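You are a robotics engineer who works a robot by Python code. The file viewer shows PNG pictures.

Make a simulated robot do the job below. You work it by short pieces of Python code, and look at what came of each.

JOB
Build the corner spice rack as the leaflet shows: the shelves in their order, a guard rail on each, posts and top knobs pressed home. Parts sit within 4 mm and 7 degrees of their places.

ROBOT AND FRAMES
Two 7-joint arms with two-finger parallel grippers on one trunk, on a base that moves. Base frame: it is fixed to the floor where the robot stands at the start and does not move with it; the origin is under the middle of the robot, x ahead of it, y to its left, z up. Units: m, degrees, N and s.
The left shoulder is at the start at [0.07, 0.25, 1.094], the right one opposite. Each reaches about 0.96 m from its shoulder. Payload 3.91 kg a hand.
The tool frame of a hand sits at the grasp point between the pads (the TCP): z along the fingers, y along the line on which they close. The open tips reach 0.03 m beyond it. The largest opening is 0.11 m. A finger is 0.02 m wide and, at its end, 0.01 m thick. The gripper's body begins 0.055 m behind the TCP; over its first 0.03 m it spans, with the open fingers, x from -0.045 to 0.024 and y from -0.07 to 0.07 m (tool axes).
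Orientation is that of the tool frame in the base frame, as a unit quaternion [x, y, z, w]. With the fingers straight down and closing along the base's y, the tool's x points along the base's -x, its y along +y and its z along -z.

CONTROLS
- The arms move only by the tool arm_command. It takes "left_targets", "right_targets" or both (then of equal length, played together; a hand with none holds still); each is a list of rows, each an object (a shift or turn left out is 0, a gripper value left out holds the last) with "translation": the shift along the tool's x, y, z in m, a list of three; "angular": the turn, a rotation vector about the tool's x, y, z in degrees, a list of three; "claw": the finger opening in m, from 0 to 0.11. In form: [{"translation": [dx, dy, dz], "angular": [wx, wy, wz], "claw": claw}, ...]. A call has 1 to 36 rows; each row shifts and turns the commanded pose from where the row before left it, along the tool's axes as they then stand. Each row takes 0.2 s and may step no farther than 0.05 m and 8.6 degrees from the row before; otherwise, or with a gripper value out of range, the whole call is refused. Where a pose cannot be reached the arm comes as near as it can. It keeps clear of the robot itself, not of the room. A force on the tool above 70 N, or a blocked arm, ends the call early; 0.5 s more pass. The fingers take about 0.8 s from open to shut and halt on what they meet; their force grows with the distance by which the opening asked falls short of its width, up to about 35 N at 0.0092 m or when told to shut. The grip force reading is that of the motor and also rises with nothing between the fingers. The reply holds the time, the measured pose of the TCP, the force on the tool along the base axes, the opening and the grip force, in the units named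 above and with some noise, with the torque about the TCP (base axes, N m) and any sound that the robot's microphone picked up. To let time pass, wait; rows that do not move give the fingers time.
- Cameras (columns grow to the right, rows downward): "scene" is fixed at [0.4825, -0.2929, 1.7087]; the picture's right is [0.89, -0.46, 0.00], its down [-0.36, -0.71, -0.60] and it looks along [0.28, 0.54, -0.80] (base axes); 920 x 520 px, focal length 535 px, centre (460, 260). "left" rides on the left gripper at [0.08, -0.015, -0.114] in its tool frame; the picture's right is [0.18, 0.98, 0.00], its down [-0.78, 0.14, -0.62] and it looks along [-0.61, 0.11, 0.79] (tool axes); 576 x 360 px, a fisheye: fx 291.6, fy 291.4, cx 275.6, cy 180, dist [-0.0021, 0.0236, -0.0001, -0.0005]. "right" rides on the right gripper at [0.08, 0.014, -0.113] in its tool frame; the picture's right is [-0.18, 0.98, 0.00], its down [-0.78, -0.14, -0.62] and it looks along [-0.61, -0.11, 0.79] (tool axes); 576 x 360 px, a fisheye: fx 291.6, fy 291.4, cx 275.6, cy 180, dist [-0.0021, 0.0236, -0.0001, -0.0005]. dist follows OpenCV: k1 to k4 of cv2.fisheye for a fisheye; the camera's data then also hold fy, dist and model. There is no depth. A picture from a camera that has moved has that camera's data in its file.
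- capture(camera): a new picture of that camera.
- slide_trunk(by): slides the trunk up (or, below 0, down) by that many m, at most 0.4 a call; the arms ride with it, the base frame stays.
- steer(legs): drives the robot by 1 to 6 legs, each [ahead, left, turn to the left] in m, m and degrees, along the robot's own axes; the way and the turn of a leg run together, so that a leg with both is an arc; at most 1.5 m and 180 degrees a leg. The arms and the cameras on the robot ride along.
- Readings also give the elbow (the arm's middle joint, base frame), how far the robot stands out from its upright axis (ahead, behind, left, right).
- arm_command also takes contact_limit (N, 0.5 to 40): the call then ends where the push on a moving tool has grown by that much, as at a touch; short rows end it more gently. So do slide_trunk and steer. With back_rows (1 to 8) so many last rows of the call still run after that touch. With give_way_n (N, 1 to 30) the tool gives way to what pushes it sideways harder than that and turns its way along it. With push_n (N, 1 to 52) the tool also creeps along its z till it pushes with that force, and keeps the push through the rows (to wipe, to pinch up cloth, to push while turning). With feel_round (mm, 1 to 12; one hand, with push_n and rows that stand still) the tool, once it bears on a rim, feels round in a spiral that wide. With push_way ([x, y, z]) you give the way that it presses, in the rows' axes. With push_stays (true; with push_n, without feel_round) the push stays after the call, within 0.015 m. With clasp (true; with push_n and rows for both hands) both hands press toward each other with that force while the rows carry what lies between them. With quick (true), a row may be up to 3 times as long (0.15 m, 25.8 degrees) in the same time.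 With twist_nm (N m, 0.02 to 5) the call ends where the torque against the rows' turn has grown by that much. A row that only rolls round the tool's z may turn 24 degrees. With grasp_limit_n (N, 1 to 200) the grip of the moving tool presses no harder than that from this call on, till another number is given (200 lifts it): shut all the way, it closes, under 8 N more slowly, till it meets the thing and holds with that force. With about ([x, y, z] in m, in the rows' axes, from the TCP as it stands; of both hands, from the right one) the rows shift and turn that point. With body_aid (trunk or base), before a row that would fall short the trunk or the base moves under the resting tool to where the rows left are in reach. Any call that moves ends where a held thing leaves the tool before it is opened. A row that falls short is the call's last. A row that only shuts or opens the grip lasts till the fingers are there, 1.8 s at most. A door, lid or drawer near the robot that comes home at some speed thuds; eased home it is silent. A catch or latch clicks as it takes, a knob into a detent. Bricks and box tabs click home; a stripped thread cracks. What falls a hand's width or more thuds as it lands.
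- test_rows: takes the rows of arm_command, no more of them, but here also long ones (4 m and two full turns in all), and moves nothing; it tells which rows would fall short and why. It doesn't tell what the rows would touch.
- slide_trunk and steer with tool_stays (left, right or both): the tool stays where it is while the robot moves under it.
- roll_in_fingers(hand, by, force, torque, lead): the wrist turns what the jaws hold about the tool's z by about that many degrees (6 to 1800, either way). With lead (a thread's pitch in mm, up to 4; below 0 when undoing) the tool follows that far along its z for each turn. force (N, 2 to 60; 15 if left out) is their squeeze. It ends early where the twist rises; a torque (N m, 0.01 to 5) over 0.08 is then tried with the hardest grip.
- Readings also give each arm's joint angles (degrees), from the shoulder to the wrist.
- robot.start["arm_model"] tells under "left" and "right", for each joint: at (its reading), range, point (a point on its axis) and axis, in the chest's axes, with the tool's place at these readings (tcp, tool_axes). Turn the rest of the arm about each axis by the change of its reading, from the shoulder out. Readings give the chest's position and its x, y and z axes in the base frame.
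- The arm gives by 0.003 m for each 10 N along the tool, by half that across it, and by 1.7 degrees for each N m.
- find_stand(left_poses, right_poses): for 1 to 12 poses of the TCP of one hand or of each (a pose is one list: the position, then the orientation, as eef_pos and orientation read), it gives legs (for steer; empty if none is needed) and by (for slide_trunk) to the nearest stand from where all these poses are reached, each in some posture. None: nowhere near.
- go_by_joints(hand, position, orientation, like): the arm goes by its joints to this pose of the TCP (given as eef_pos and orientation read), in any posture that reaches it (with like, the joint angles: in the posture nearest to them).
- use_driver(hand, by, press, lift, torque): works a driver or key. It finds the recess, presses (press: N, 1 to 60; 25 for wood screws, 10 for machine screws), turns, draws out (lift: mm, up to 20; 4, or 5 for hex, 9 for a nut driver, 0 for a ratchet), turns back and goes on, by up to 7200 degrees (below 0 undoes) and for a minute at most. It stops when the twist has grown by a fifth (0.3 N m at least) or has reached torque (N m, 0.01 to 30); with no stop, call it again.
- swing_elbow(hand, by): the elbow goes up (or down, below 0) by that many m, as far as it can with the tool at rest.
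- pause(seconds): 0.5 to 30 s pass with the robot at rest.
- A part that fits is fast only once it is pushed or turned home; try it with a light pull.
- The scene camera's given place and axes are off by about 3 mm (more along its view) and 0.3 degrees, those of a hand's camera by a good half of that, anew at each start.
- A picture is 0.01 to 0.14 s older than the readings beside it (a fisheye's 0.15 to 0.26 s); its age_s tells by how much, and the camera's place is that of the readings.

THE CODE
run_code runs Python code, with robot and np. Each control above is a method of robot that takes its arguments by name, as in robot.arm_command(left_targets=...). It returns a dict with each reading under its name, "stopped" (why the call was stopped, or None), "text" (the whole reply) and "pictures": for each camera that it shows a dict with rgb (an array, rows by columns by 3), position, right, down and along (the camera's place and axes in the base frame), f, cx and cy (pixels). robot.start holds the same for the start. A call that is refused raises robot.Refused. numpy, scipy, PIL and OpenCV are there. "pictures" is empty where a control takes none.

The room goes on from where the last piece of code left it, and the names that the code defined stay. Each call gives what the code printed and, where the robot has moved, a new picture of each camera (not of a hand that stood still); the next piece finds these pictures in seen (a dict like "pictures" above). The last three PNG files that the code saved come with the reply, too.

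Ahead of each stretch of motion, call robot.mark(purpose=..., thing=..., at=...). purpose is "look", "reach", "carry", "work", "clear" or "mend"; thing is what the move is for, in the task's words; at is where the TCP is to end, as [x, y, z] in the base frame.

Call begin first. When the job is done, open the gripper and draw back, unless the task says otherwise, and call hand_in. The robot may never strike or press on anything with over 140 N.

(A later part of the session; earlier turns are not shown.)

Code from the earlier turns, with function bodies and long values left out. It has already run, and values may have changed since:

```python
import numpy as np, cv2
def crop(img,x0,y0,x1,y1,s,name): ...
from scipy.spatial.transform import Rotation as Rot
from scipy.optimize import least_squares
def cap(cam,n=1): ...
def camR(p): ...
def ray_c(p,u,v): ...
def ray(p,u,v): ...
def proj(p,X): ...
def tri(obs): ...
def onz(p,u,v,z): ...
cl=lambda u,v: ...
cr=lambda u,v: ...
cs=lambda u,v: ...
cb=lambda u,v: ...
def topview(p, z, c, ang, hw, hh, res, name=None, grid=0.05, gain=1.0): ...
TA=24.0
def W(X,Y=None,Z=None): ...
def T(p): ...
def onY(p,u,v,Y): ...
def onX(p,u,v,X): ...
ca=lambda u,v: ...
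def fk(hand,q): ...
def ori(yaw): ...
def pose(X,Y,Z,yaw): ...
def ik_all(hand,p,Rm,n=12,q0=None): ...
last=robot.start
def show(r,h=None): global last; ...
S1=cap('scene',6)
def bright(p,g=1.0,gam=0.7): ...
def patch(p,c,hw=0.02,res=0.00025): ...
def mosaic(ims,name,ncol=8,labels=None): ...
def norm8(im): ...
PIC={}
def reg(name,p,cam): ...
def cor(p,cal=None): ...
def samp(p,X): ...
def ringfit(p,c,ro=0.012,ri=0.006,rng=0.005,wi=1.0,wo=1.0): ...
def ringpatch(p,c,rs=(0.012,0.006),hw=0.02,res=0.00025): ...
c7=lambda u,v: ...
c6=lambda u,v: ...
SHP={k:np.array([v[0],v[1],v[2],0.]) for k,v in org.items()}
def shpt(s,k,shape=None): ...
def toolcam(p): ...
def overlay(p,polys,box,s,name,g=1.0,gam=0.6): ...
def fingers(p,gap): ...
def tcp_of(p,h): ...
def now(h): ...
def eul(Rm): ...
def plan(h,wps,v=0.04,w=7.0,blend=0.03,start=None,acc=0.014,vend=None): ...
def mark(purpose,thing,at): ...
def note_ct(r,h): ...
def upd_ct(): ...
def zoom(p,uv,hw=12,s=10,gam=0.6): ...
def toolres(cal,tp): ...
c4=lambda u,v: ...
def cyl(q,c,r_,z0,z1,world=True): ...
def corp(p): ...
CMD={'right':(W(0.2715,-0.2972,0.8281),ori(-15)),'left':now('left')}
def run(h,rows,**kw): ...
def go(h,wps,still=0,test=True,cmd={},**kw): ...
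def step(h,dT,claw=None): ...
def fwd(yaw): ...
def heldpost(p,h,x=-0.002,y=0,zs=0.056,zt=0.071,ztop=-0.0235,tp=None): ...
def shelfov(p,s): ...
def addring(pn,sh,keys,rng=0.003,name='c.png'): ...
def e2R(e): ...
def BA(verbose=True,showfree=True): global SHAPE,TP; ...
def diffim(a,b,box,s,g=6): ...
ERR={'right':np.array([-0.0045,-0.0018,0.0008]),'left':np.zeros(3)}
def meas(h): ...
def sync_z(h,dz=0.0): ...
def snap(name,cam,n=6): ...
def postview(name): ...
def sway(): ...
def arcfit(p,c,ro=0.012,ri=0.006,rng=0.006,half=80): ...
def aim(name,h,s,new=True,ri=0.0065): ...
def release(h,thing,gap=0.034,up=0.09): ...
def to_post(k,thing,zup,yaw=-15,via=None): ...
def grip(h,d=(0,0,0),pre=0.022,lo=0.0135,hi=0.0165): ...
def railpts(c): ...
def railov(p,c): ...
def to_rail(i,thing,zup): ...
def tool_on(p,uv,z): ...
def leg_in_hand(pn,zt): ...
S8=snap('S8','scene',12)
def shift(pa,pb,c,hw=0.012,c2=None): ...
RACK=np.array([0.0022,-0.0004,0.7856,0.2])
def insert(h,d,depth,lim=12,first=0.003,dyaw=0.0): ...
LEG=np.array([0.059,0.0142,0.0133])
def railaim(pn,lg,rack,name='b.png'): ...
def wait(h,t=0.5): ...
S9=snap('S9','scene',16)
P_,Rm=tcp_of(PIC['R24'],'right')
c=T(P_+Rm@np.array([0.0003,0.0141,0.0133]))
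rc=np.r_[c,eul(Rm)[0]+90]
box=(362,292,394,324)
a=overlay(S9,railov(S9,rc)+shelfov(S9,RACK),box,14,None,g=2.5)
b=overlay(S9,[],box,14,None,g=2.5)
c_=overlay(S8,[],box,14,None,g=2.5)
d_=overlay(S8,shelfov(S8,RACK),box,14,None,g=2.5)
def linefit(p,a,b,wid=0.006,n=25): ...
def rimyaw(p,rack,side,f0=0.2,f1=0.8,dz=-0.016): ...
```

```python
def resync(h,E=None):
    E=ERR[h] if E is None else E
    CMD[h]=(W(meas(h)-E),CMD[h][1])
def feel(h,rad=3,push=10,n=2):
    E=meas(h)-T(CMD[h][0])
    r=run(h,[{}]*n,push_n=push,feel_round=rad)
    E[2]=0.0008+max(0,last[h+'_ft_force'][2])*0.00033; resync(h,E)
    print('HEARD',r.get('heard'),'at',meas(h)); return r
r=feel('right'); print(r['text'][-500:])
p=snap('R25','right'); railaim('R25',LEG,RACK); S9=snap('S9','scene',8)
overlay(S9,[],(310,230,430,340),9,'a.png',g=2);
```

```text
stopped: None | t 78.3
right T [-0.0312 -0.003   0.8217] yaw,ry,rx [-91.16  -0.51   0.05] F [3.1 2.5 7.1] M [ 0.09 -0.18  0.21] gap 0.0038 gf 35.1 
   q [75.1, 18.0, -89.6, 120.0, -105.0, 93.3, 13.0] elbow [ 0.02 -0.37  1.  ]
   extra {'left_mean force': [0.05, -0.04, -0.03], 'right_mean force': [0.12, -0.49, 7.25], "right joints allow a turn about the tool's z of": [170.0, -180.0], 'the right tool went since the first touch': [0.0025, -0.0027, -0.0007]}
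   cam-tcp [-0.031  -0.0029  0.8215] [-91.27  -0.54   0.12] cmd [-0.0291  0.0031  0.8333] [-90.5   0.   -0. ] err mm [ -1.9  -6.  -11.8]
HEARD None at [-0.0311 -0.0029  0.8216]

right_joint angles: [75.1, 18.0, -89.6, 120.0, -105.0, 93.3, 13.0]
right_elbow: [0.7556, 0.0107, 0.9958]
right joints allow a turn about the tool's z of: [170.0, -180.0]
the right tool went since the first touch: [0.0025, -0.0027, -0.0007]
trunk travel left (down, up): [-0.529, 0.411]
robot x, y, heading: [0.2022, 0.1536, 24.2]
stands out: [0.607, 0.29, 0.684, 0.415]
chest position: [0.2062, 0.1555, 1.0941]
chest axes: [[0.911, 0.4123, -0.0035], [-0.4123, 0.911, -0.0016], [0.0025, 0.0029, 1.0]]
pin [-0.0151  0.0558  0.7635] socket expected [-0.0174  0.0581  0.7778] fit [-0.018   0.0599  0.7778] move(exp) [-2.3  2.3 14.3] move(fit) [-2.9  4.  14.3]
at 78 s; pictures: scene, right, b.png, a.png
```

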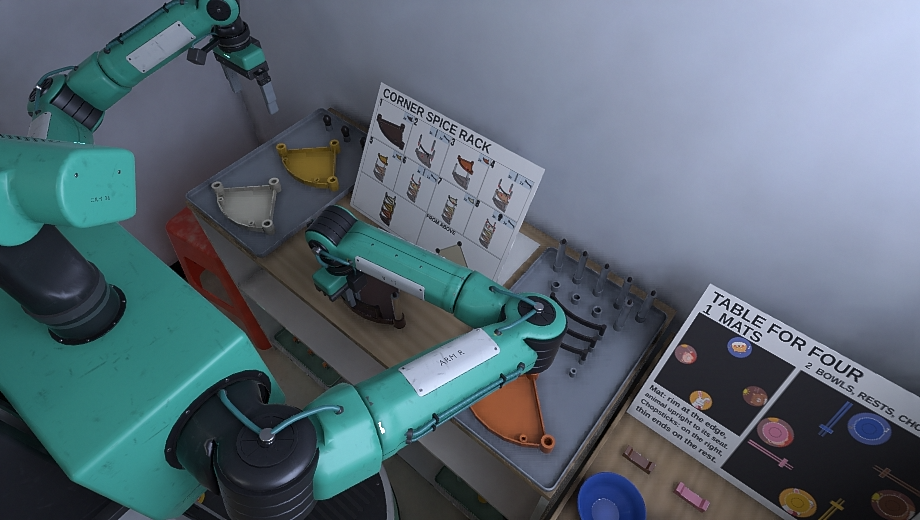

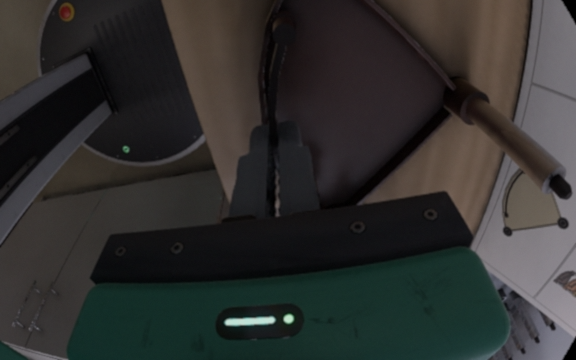

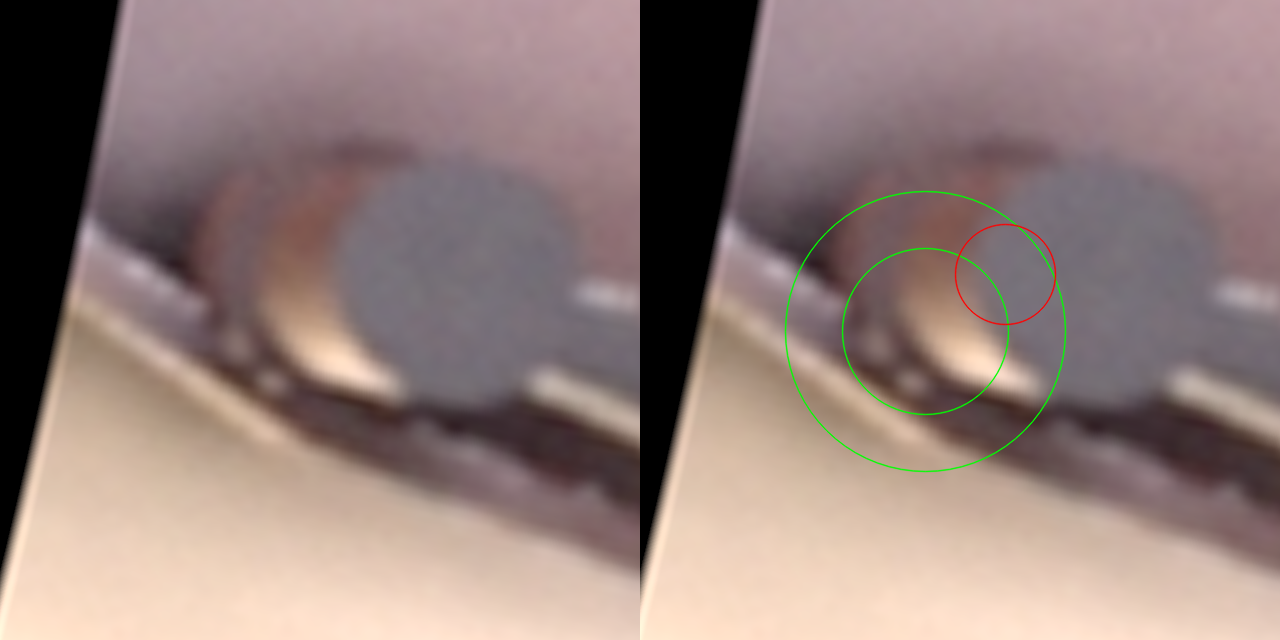

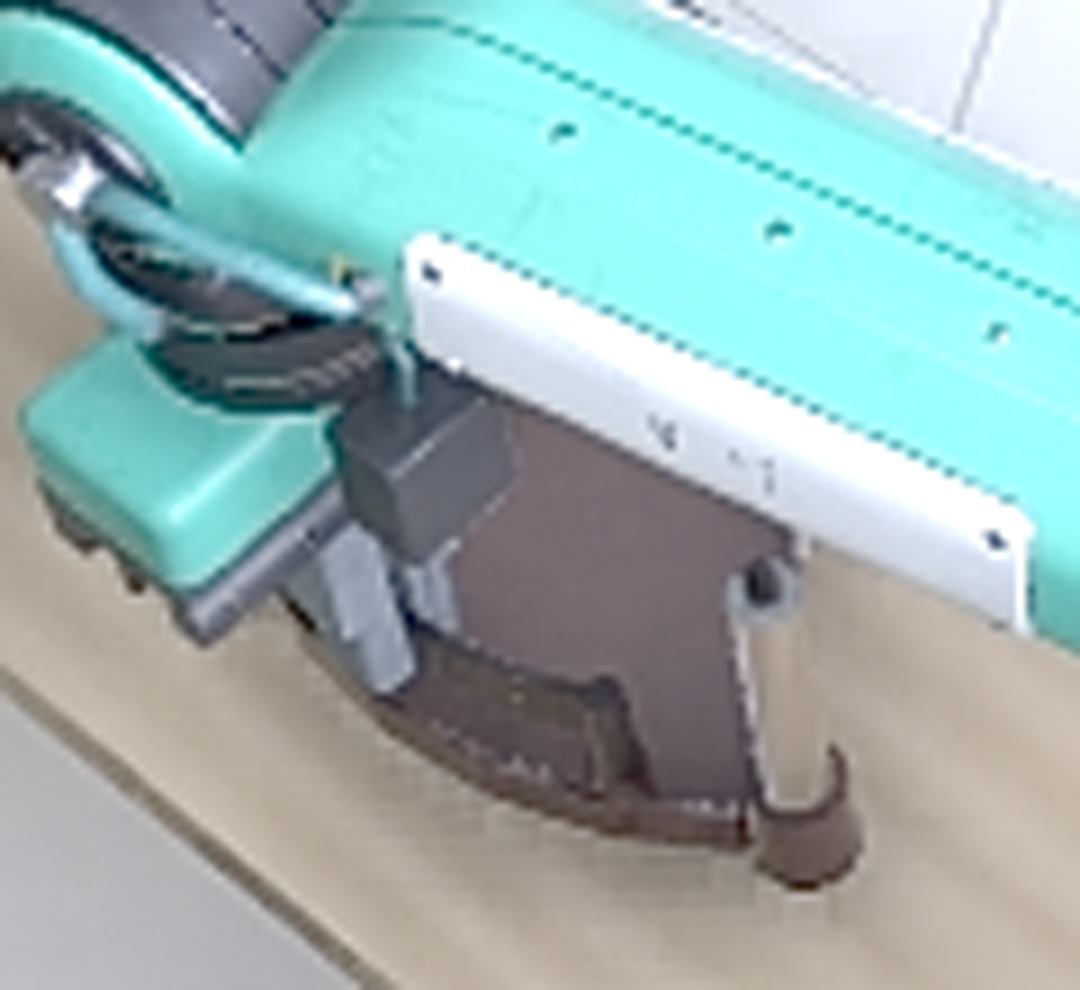

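```python
print(leg_in_hand('R25',0.0133))
release('right','guard rail 1',0.022)
p=snap('R26','right'); S9=snap('S9','scene',8)
print(meas('right'),rimyaw(p,RACK,'L',0.15,0.7),rimyaw(p,RACK,'R',0.2,0.7))
mosaic([topview(cor(p),z,W(0.04,0,0),TA,0.09,0.08,0.00028,gain=3,grid=0.01) for z in (0.8085,0.7856)],'a.png')
topview(cor(S9),0.8085,W(0.0,-0.05,0),TA,0.07,0.06,0.0002,'b.png',gain=3,grid=0.01);
mosaic([topview(cor(PIC['R19']),z,W(0.01,-0.373,0),TA,0.12,0.09,0.0003,gain=1.5,grid=0.01) for z in (0.7896,0.772)],'c.png',1)
```

```text
(array([0.0594, 0.0142, 0.0133]), array([-0.0155,  0.0561,  0.8085]))
stopped: None | t 79.3
right T [-0.0311 -0.0027  0.8221] yaw,ry,rx [-91.    -0.35   0.09] F [ 0.1 -0.   0.9] M [-0.02 -0.01  0.01] gap 0.0217 gf 0.0 
   q [75.2, 17.9, -89.5, 119.9, -104.8, 93.4, 12.8] elbow [ 0.02 -0.37  1.  ]
   extra {'left_mean force': [-0.42, -0.15, 0.31], 'right_mean force': [0.19, -0.15, 0.13], "right joints allow a turn about the tool's z of": [170.0, -180.0]}
   cam-tcp [-0.0308 -0.0026  0.8219] [-91.12  -0.43   0.04] cmd [-0.0286  0.0002  0.8184] [-90.5   0.   -0. ] err mm [-2.2 -2.9  3.5]
[-0.0309 -0.0027  0.822 ] -1.6 -1.7
at 79 s; pictures: scene, right, a.png, b.png, c.png
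```

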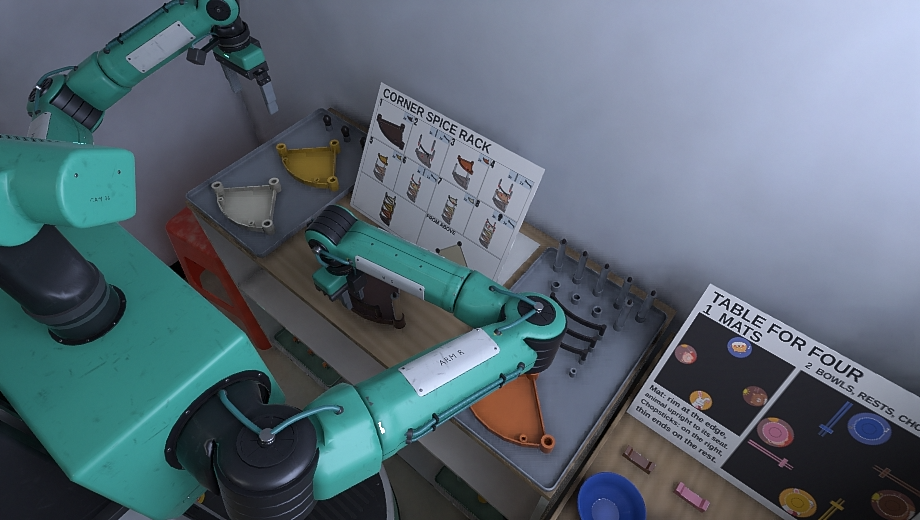

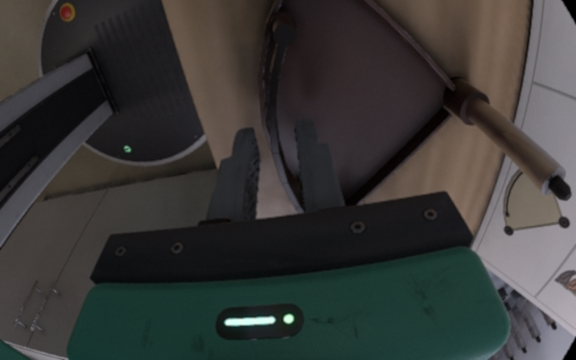

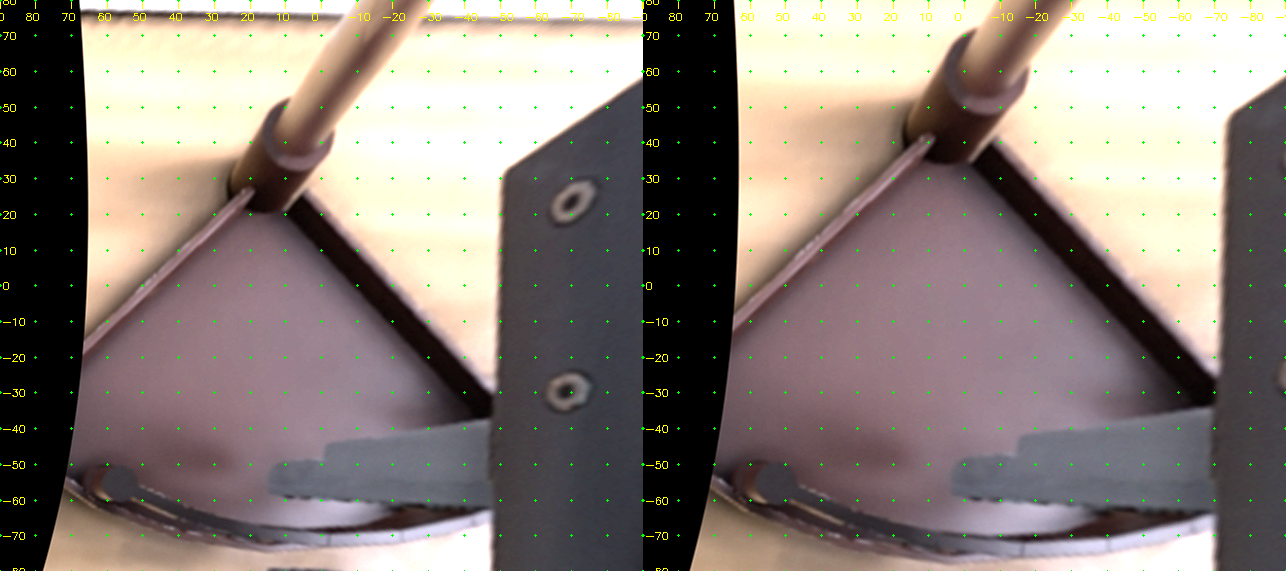

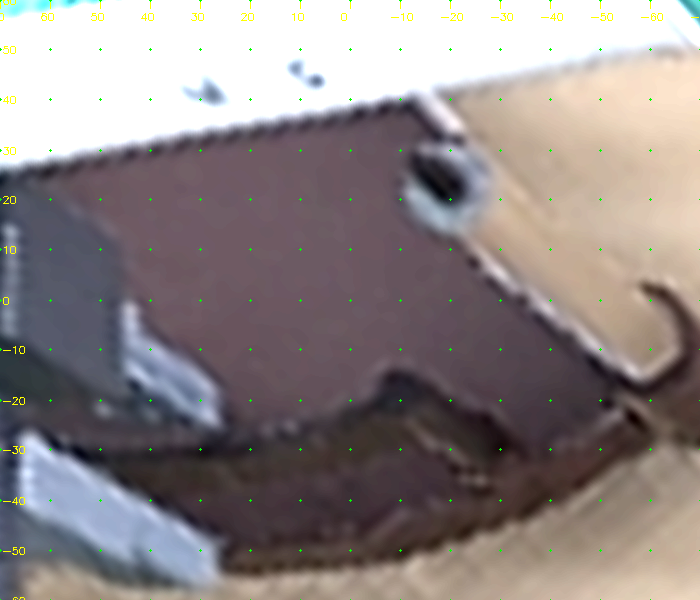

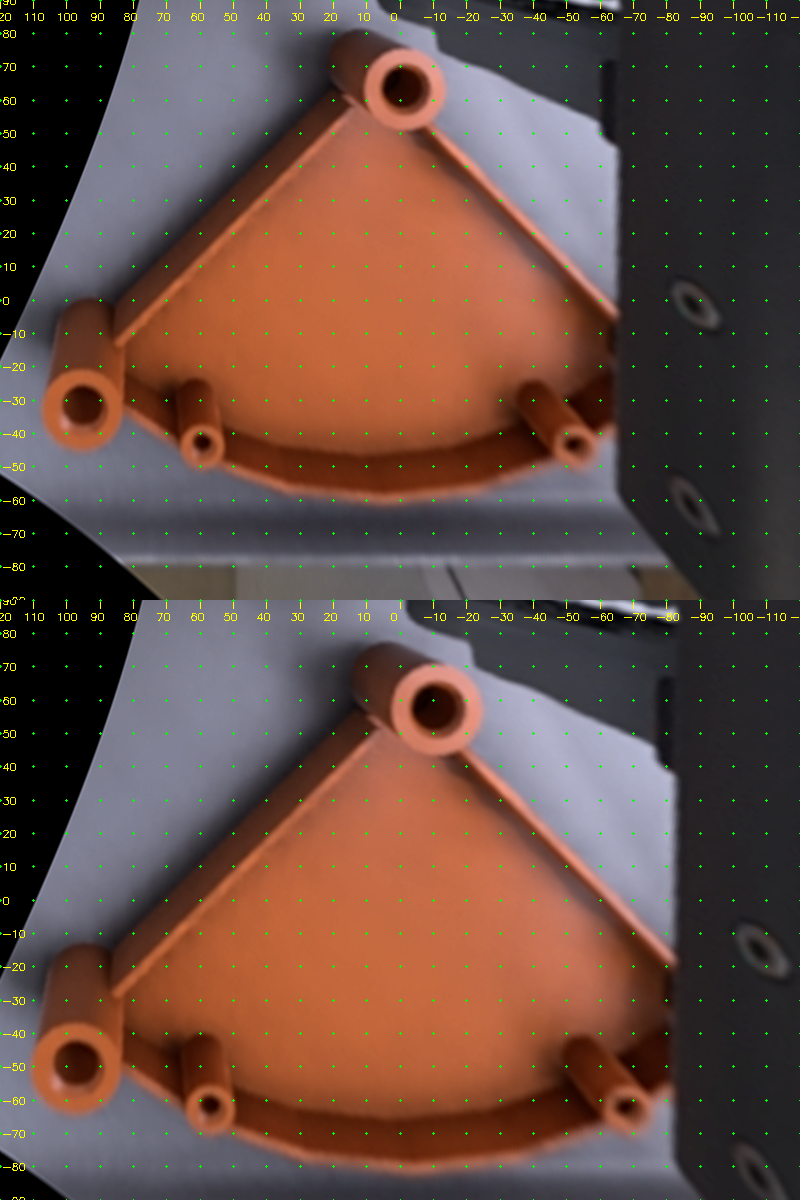

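```python
RACK=np.array([0.003,-0.003,0.7856,-1.65])
CMD['right']=(W(-0.0282,0.0008,0.821),e2R([-91.26,-0.29,0.15]))
def shelf_grasp(s): 
    a=shpt(s,'A'); return a+0.0015*fwd(s[3])+[0,0,0.005]
g=shelf_grasp(SHP['or']); E=np.array([-0.0012,-0.003,0.001]); t=g-E; c=T(CMD['right'][0]); yw=SHP['or'][3]
mark('reach','orange shelf',g)
r=go('right',[((c[0],c[1],0.95),CMD['right'][1]),((0.03,-0.2,0.945),-45,0.042),((t[0],t[1],0.88),yw,0.044),(t,yw)],blend=[0.035,0.08,0.04],still=2,v=0.045,w=8,vend=0.009)
p=snap('R27','right'); S10=snap('S10','scene',12)
def boss_in_hand(pn,z):
    p=PIC[pn]; P_,Rm=tcp_of(p,p['cam']); c=T(P_); c[2]=z
    c2=ringfit(cor(p),c,0.012,0.0068,rng=0.006); return Rm.T@(W(c2)-P_),c2
b,c2=boss_in_hand('R27',0.7896); print(meas('right'),b,c2,rimyaw(p,SHP['or'],'L',0.15,0.5,-0.012),rimyaw(p,SHP['or'],'R',0.15,0.65,-0.012))
overlay(p,cyl(cor(p),c2,0.012,c2[2],c2[2]-0.032),(160,0,400,230),4,'a.png');
```

```text
stopped: None | t 83.8
right T [ 0.0799 -0.3748  0.7932] yaw,ry,rx [ 0.37  0.25 -0.07] F [-1.8 -2.4  4.3] M [0.1  0.04 0.05] gap 0.0422 gf 0.0 
   q [70.4, 67.1, -83.0, 113.4, -101.4, 83.0, -133.6] elbow [-0.19 -0.63  1.04]
   extra {'left_mean force': [0.15, 0.06, -0.02], 'right_mean force': [-1.17, -2.73, 4.1], "right joints allow a turn about the tool's z of": [310.0, -30.0]}
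   cam-tcp [ 0.0798 -0.3745  0.7942] [ 0.42  0.14 -0.04] cmd [ 0.0765 -0.3706  0.7936] [-0.34  0.    0.  ] err mm [ 3.3 -3.9  0.5]
[ 0.0798 -0.3746  0.7937] [0.0062 0.0014 0.0041] [ 0.0736 -0.3733  0.7896] -0.29 -0.29
at 84 s; pictures: scene, right, a.png
```

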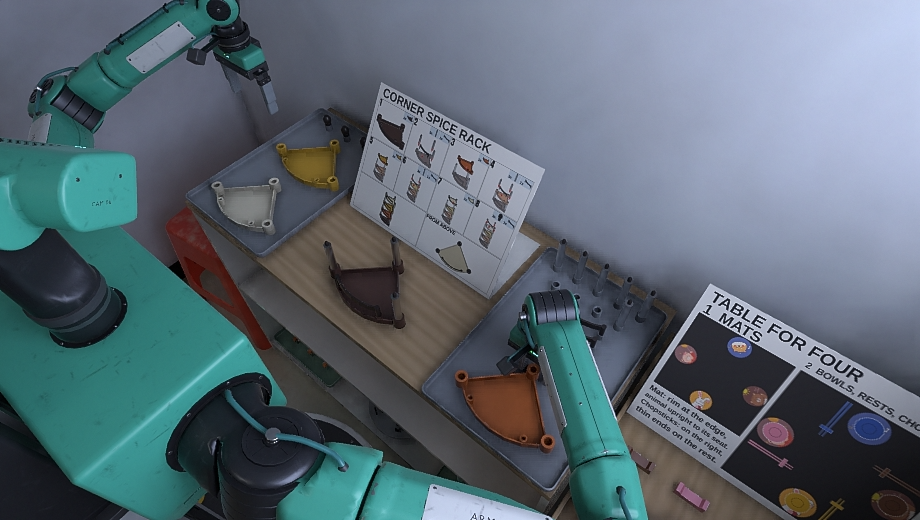

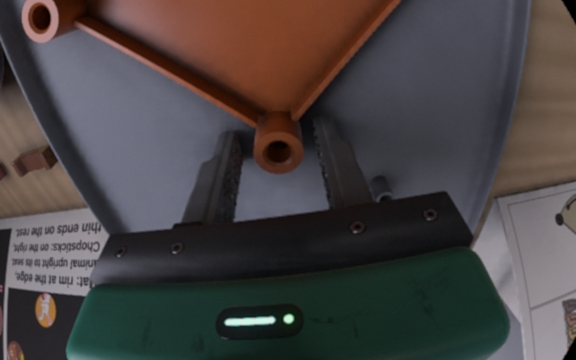

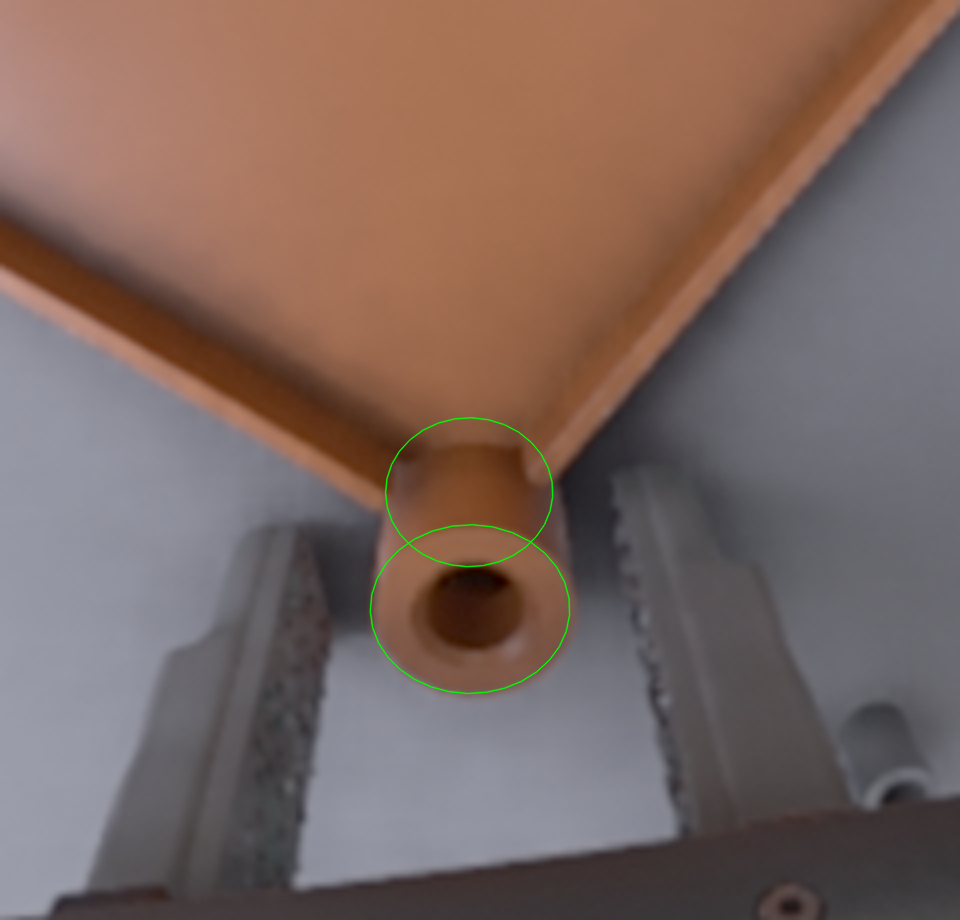

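```python
CMD['right']=(W(T(CMD['right'][0])+[0.004,0.001,0]),e2R([0.3,0.12,0.0]))
r=run('right',[{**step('right',(-0.001,0.0002,0.003),0.038),'angular':[0,0,0.3]},{**step('right',(-0.003,0.0005,0.0012),0.032),'angular':[0,0,0.3]},{},{}])
p=snap('R28','right')
b,c2=boss_in_hand('R28',0.7896); print(meas('right'),b,c2,rimyaw(p,SHP['or'],'L',0.15,0.5,-0.012),rimyaw(p,SHP['or'],'R',0.15,0.65,-0.012))
def postov(p,rack):
    q=cor(p); out=[]
    for k in 'ALR':
        c=shpt(rack,k); out+=cyl(q,c,0.008,c[2]+0.078,c[2]+0.078)[:1]+cyl(q,c,0.003,c[2]+0.088,0)[:1]+cyl(q,c,0.012,c[2],c[2]-0.026)
    return out
overlay(S10,postov(S10,RACK),(310,225,420,335),10,'a.png',g=1.7);
```

```text
stopped: None | t 85.5
right T [ 0.0763 -0.3728  0.7967] yaw,ry,rx [0.01 0.34 0.07] F [-0.4 -0.9  0. ] M [-0.01  0.   -0.03] gap 0.0324 gf 0.1 
   q [70.5, 67.4, -82.8, 114.2, -101.2, 83.3, -132.6] elbow [-0.19 -0.62  1.04]
   extra {'left_mean force': [0.08, 0.18, -0.05], 'right_mean force': [-0.21, 0.04, -0.21], "right joints allow a turn about the tool's z of": [300.0, -40.0]}
   cam-tcp [ 0.0759 -0.3718  0.7963] [-0.02  0.29  0.04] cmd [ 0.0765 -0.3689  0.7978] [-0.3   0.12 -0.  ] err mm [-0.6 -2.9 -1.5]
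[ 0.0761 -0.3723  0.7965] [0.0016 0.0001 0.0069] [ 0.0744 -0.3722  0.7896] -0.19 -0.34
at 86 s; pictures: scene, right, a.png
```

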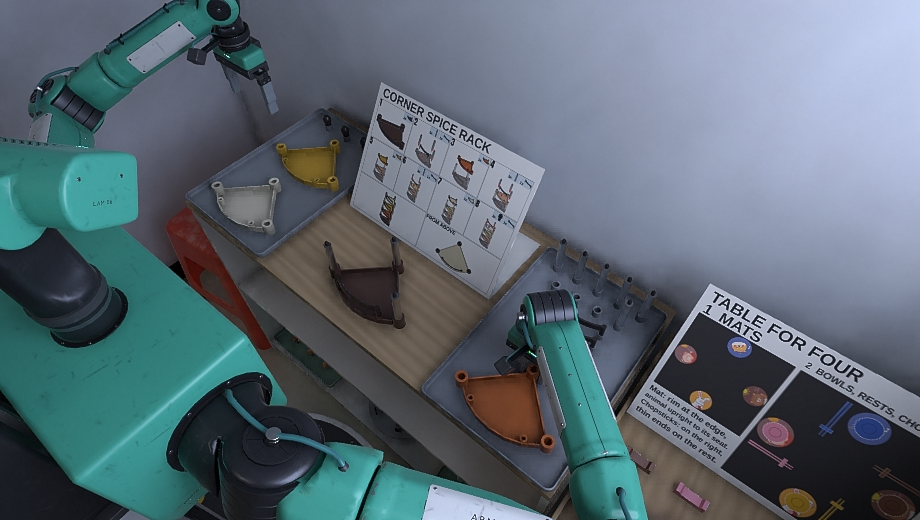

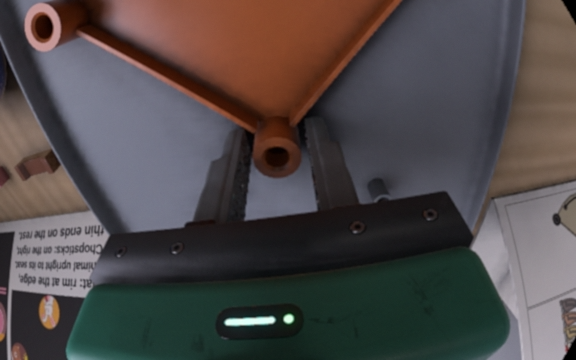

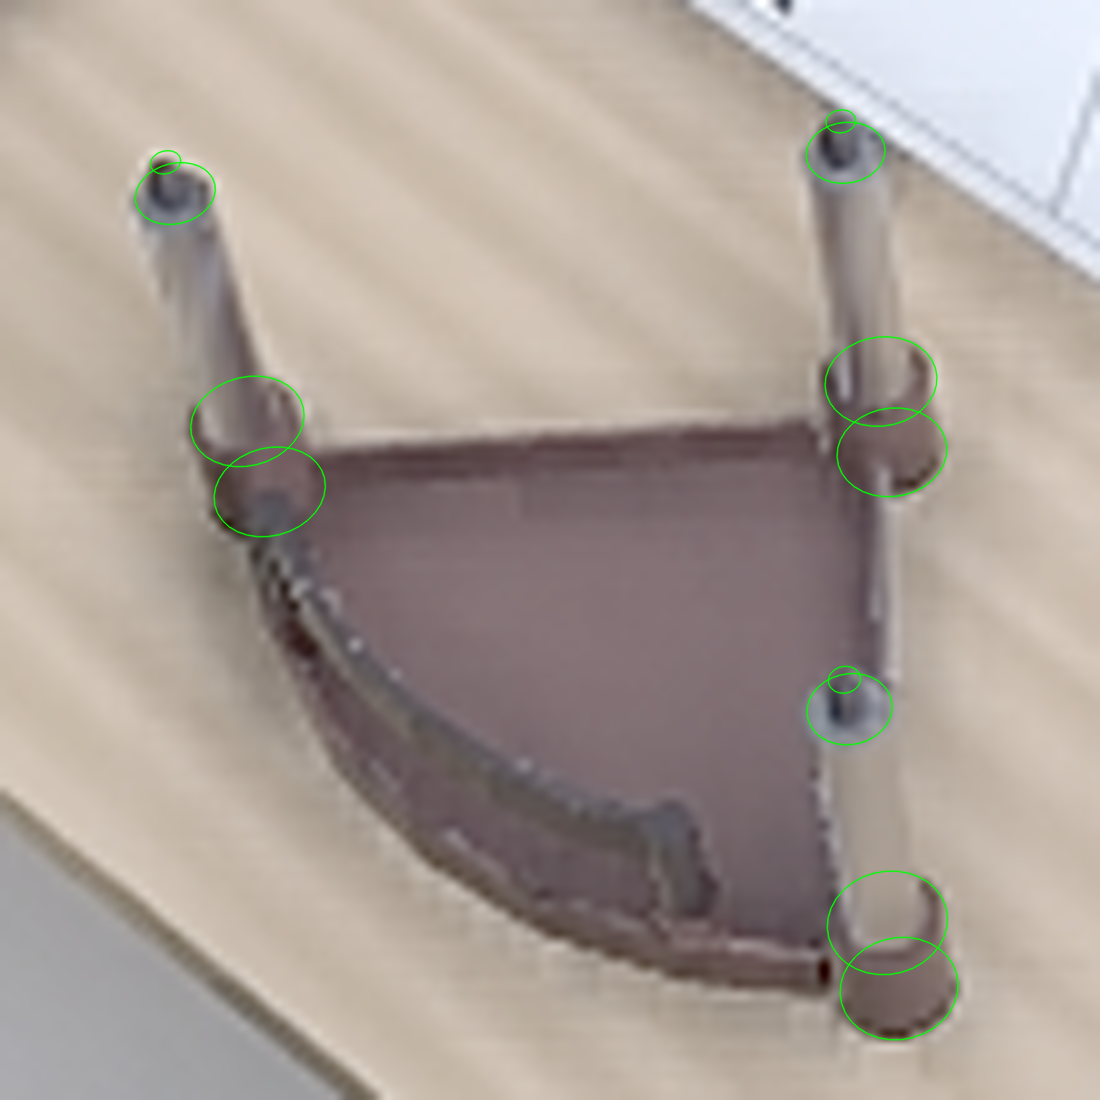

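```python
r=run('right',[{'claw':0.0}]); assert 0.021<last['right_finger_gap']<0.026
p=snap('R29','right'); G0=tcp_of(p,'right')
def inhand(pn,keys,guess):
    p=PIC[pn]; P_,Rm=tcp_of(p,p['cam']); out={}
    for k in keys:
        c=T(P_+Rm@guess[k]); c2=ringfit(cor(p),c,0.012,0.0068,rng=0.004); out[k]=Rm.T@(W(c2)-P_)
    return out
HS={k:G0[1].T@(W(shpt(SHP['or'],k))-G0[0]) for k in 'ALR'}; print(HS); print(inhand('R29','AR',HS))
a=shpt(RACK,'A'); g=a+0.0016*fwd(RACK[3]); g[2]=0.916
E=np.array([-0.0025,-0.002,-0.001]); t=g-E; c=T(CMD['right'][0]); Rt=Rot.from_euler('z',RACK[3]+0.28,degrees=True).as_matrix()@CMD['right'][1]
mark('carry','orange shelf onto the three posts',(g[0],g[1],0.896))
r=go('right',[((c[0],c[1],0.95),CMD['right'][1]),((t[0],t[1],0.95),Rt),(t,Rt)],blend=[0.08,0.028],still=2,v=0.036,acc=0.01,vend=0.006)
p=snap('R30','right'); S11=snap('S11','scene',10); L2=snap('L2','left')
H2=inhand('R30','AR',HS); print(H2)
P_,Rm=tcp_of(p,'right')
for k in 'AR': print(k,T(P_+Rm@H2[k]),shpt(RACK,k))
overlay(S11,postov(S11,RACK),(300,195,430,335),8,'a.png',g=1.7); overlay(L2,postov(L2,RACK),(0,0,120,120),8,'b.png');
```

```text
stopped: None | t 86.1
right T [ 0.0765 -0.3725  0.7963] yaw,ry,rx [ 0.01  0.16 -0.2 ] F [-0.1  0.2 -1.5] M [-0.03 -0.07 -0.05] gap 0.0218 gf 34.6 
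   q [70.4, 67.3, -82.8, 114.3, -101.5, 83.3, -132.4] elbow [-0.19 -0.62  1.04]
   extra {'left_mean force': [-0.36, -0.28, -0.09], 'right_mean force': [0.55, -0.32, -0.26], "right joints allow a turn about the tool's z of": [300.0, -40.0]}
   cam-tcp [ 0.0746 -0.3723  0.7959] [-0.02  0.1  -0.27] cmd [ 0.0765 -0.3689  0.7978] [-0.3   0.12 -0.  ] err mm [-1.9 -3.4 -1.9]
{'A': array([ 0.0017, -0.0012,  0.0065]), 'L': array([0.0967, 0.0949, 0.0063]), 'R': array([ 0.0978, -0.0962,  0.0071])}
{'A': array([ 0.0023, -0.0005,  0.0065]), 'R': array([ 0.0987, -0.0974,  0.0071])}
stopped: None | t 91.5
right T [ 0.0987 -0.0062  0.9126] yaw,ry,rx [-1.16 -0.17 -0.27] F [ 0.   0.3 -1.1] M [-0.04 -0.1   0.  ] gap 0.0218 gf 34.7 
   q [84.4, 17.7, -81.3, 101.5, -94.3, 97.9, -95.3] elbow [ 0.03 -0.37  1.06]
   extra {'left_mean force': [-0.06, 0.02, -0.06], 'right_mean force': [0.28, -0.21, -1.21], "right joints allow a turn about the tool's z of": [270.0, -70.0]}
   cam-tcp [ 0.0979 -0.0051  0.9133] [-1.29 -0.08 -0.27] cmd [ 0.1026 -0.0038  0.917 ] [-1.67  0.12  0.  ] err mm [-4.7 -1.3 -3.7]
{'A': array([ 0.0021, -0.0002,  0.0065]), 'R': array([ 0.0992, -0.097 ,  0.0071])}
A [ 0.0962 -0.0059  0.9065] [ 0.0985 -0.0058  0.7856]
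R [-0.0029 -0.1006  0.9061] [ 0.0002 -0.0985  0.7856]
at 92 s; pictures: scene, right, a.png, b.png
```

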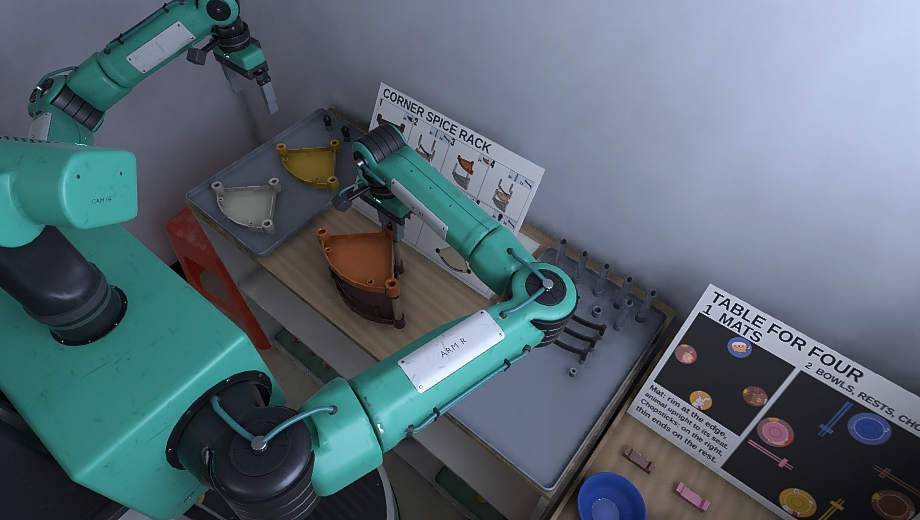

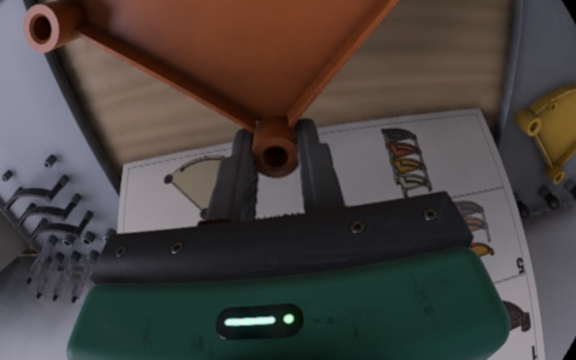

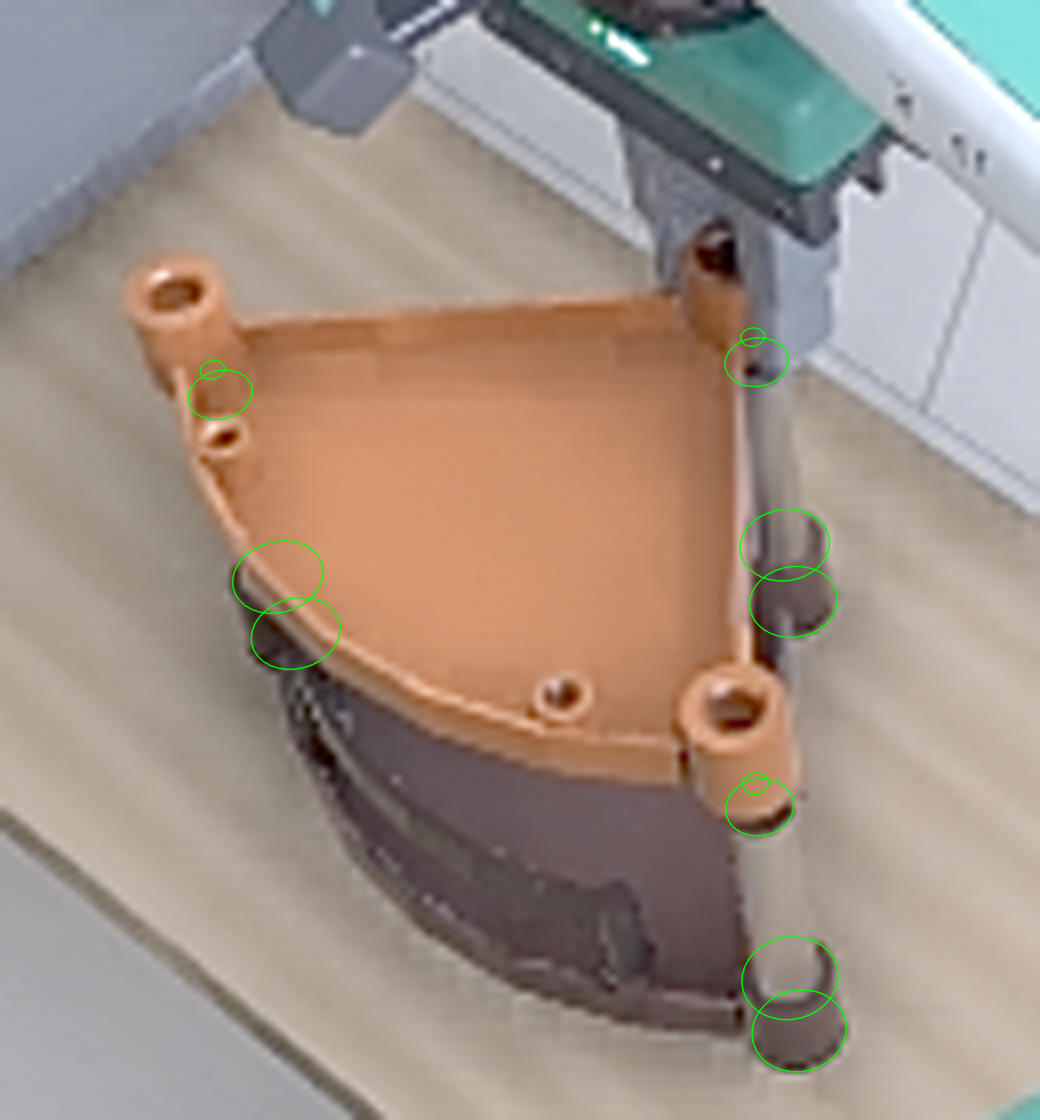

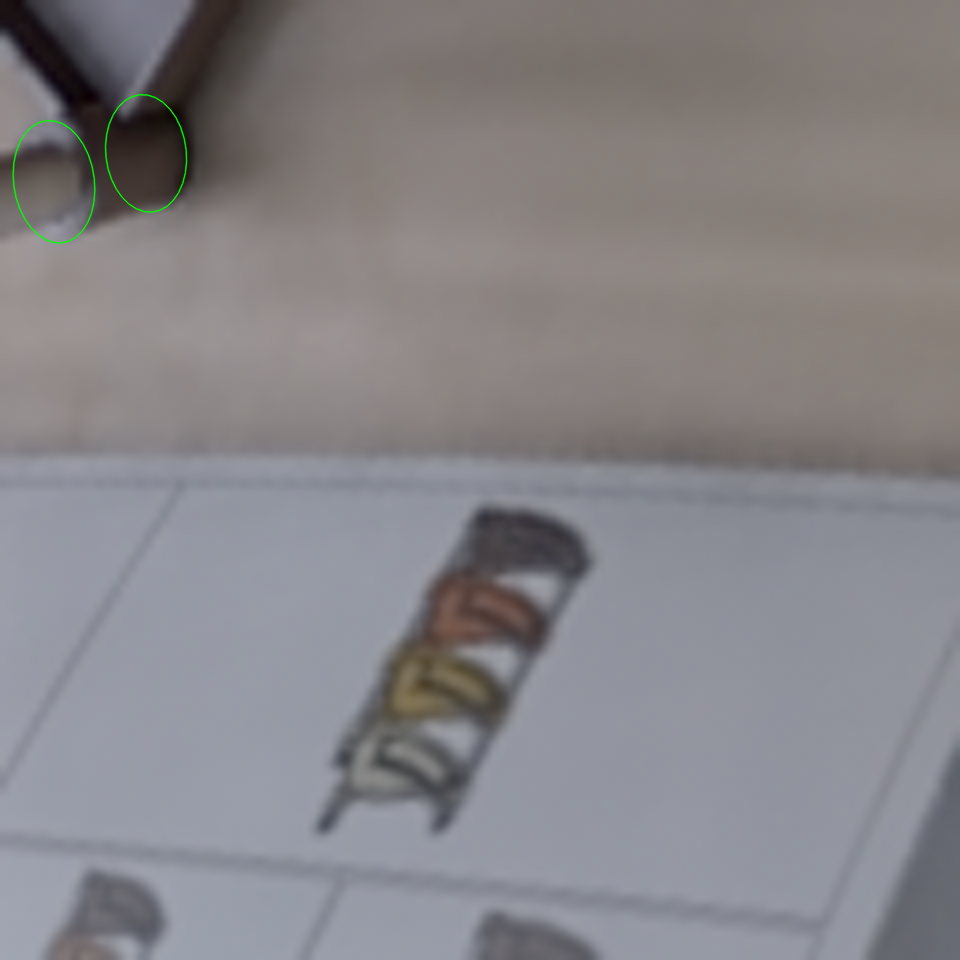

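```python
def fitshelf(p,s,keys,rng=0.005,fitz=False,name=None):
    q=cor(p); uv={}; ims=[]
    for k in keys:
        rs=(0.012,0.0062) if k.isupper() else (0.0068,0.0035)
        c2=ringfit(q,shpt(s,k),*rs,rng=rng); uv[k]=proj(q,W(c2)); ims.append(ringpatch(q,c2,rs))
    def mk(x): return np.array([x[0]*1e-3,x[1]*1e-3,s[2]+x[3]*1e-3,x[2]])
    f=lambda x: np.r_[np.concatenate([proj(q,W(shpt(mk(x),k)))-uv[k] for k in keys]),x[3]*(0.02 if fitz else 100)]
    o=least_squares(f,[s[0]*1e3,s[1]*1e3,s[3],0])
    if name: mosaic(ims,name,8,list(keys))
    return mk(o.x),round(float(np.sqrt(np.mean(o.fun[:-1]**2))),2)
for z in (0.905,0.9065,0.908):
    s_,e=fitshelf(S11,np.array([0.0005,-0.004,z,-1.2]),'LRlr',name='a.png'); print(s_,e,shpt(s_,'A'))
print(rimyaw(PIC['R30'],np.array([0.0005,-0.004,0.9065,-1.2]),'L',0.15,0.5,-0.012),rimyaw(PIC['R30'],np.array([0.0005,-0.004,0.9065,-1.2]),'R',0.15,0.65,-0.012))
print('on tray',fitshelf(S10,SHP['or'],'LRlr'),fitshelf(PIC['R19'],SHP['or'],'LAlr',fitz=True),fitshelf(PIC['R28'],SHP['or'],'RA',fitz=True),fitshelf(PIC['R27'],SHP['or'],'RA',fitz=True))
def pegs(p,rack,keys='ALR',name=None):
    q=cor(p); out={}; ims=[]
    for k in keys:
        c=shpt(rack,k)+[0,0,0.0775]; c2=arcfit(q,c,0.008,0.004,rng=0.003,half=100); out[k]=c2; ims.append(ringpatch(q,c2,(0.008,0.004)))
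    if name: mosaic(ims,name,8,list(keys))
    return out
for k,v in pegs(S10,RACK,name='b.png').items(): print(k,v,shpt(RACK,k))
```

```text
[ 0.001  -0.0021  0.905  -1.3867] 0.08 [ 0.0965 -0.0045  0.905 ]
[ 0.0003 -0.0031  0.9065 -1.4091] 0.11 [ 0.0959 -0.0055  0.9065]
[-0.0003 -0.0041  0.908  -1.4309] 0.14 [ 0.0952 -0.0065  0.908 ]
-1.45 -1.25
on tray (array([-0.0218, -0.3721,  0.7896, -0.2377]), 0.12) (array([-0.0218, -0.3735,  0.7902, -0.1121]), 0.16) (array([-0.0221, -0.3713,  0.7908, -0.2904]), 0.0) (array([-0.0222, -0.3723,  0.7896, -0.3066]), 0.0)
A [ 0.0977 -0.0049  0.8631] [ 0.0985 -0.0058  0.7856]
L [0.0047 0.0929 0.8631] [0.0058 0.0925 0.7856]
R [-0.     -0.0982  0.8631] [ 0.0002 -0.0985  0.7856]
at 92 s; pictures: a.png, b.png
```

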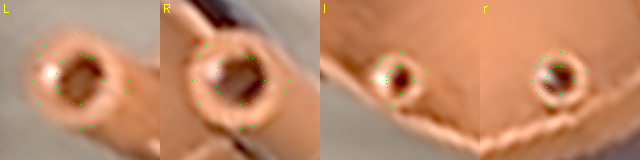

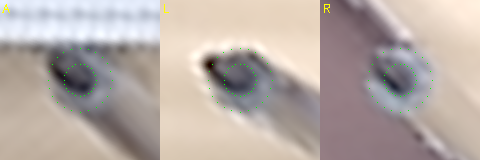

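```python
RACK=np.array([0.0026,-0.0027,0.7856,-1.55])
r=run('right',[{**step('right',(0.0016,0.0005,-0.0015)),'angular':[0,0,0.15]},step('right',(0.0005,0.0002,-0.0025)),{},{}])
def held(n,h,keys='LRlr',dz=-0.0062):
    p=snap(h[0].upper()+n,h); S=snap('S'+n,'scene',8); P_,Rm=tcp_of(p,h); z=T(P_)[2]+dz
    s0=np.array([RACK[0],RACK[1],z,RACK[3]]); 
    a=fitshelf(p,s0,'AR' if h=='right' else 'AL'); b=fitshelf(S,s0,keys,name='b.png') if keys else a
    print('hand',a,'scene',b,'move mm',np.round((RACK-a[0])[[0,1,3]]*[1e3,1e3,1],2),np.round((RACK-b[0])[[0,1,3]]*[1e3,1e3,1],2)); return a[0],b[0]
a,b=held('31','right')
```

```text
stopped: None | t 92.4
right T [ 0.1002 -0.0055  0.9098] yaw,ry,rx [-1.16 -0.17 -0.27] F [-0.4 -0.1 -1.8] M [ 0.02 -0.1  -0.04] gap 0.0218 gf 35.2 
   q [84.1, 17.6, -81.6, 101.1, -94.6, 97.6, -95.7] elbow [ 0.03 -0.37  1.05]
   extra {'left_mean force': [0.0, -0.05, -0.23], 'right_mean force': [0.2, 0.27, -1.47], "right joints allow a turn about the tool's z of": [270.0, -70.0]}
   cam-tcp [ 0.0992 -0.0053  0.9101] [-1.12 -0.08 -0.2 ] cmd [ 0.1047 -0.0031  0.913 ] [-1.82  0.12  0.  ] err mm [-5.5 -2.2 -2.9]
hand (array([ 0.0014, -0.0035,  0.9038, -1.2475]), 0.33) scene (array([ 0.0022, -0.0037,  0.9038, -1.1502]), 0.1) move mm [ 1.16  0.83 -0.3 ] [ 0.41  0.96 -0.4 ]
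at 92 s; pictures: scene, right, b.png
```

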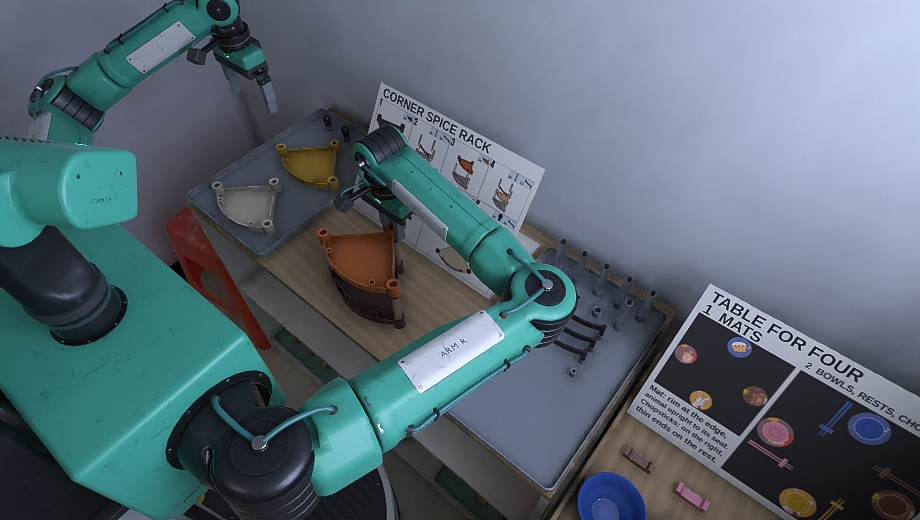

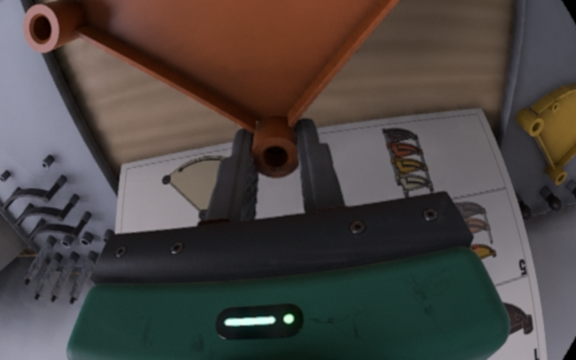

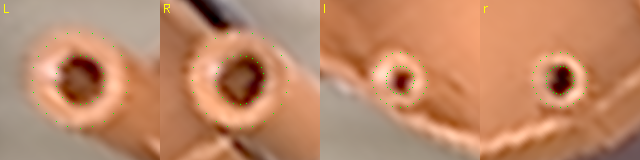

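```python
r=insert('right',(0.0006,0.0003),0.022,lim=8,first=0.001,dyaw=-0.35)
a,b=held('32','right')
overlay(PIC['S32'],[],(300,195,430,335),8,'a.png',g=1.7);
```

```text
stopped: stopped in row 7 (right hand): the force on the tool changed by as much as was asked; the commanded pose now lies on the row's line, as far along as the tool got | t 94.5
right T [ 0.1019 -0.0043  0.8944] yaw,ry,rx [-1.74  0.41 -0.26] F [-0.2  0.4  0.2] M [-0.02 -0.12 -0.01] gap 0.0218 gf 34.2 
   q [82.9, 17.6, -82.4, 100.5, -95.6, 96.7, -95.8] elbow [ 0.03 -0.36  1.05]
   extra {"right joints allow a turn about the tool's z of": [270.0, -70.0], 'stopped in row 7 (right hand)': "the force on the tool changed by as much as was asked; the commanded pose now lies on the row's line, as far along as the tool got"}
   cam-tcp [ 0.1031 -0.0052  0.8953] [-1.66  0.34 -0.26] cmd [ 0.1053 -0.0028  0.891 ] [-2.17  0.12  0.  ] err mm [-2.2 -2.5  4.3]
HEARD None at [ 0.1025 -0.0048  0.8949]
hand (array([ 0.0039, -0.0026,  0.8887, -1.535 ]), 0.81) scene (array([ 0.0041, -0.0021,  0.8887, -1.7546]), 0.05) move mm [-1.34 -0.11 -0.02] [-1.53 -0.57  0.2 ]
at 94 s; pictures: scene, right, b.png, a.png
```

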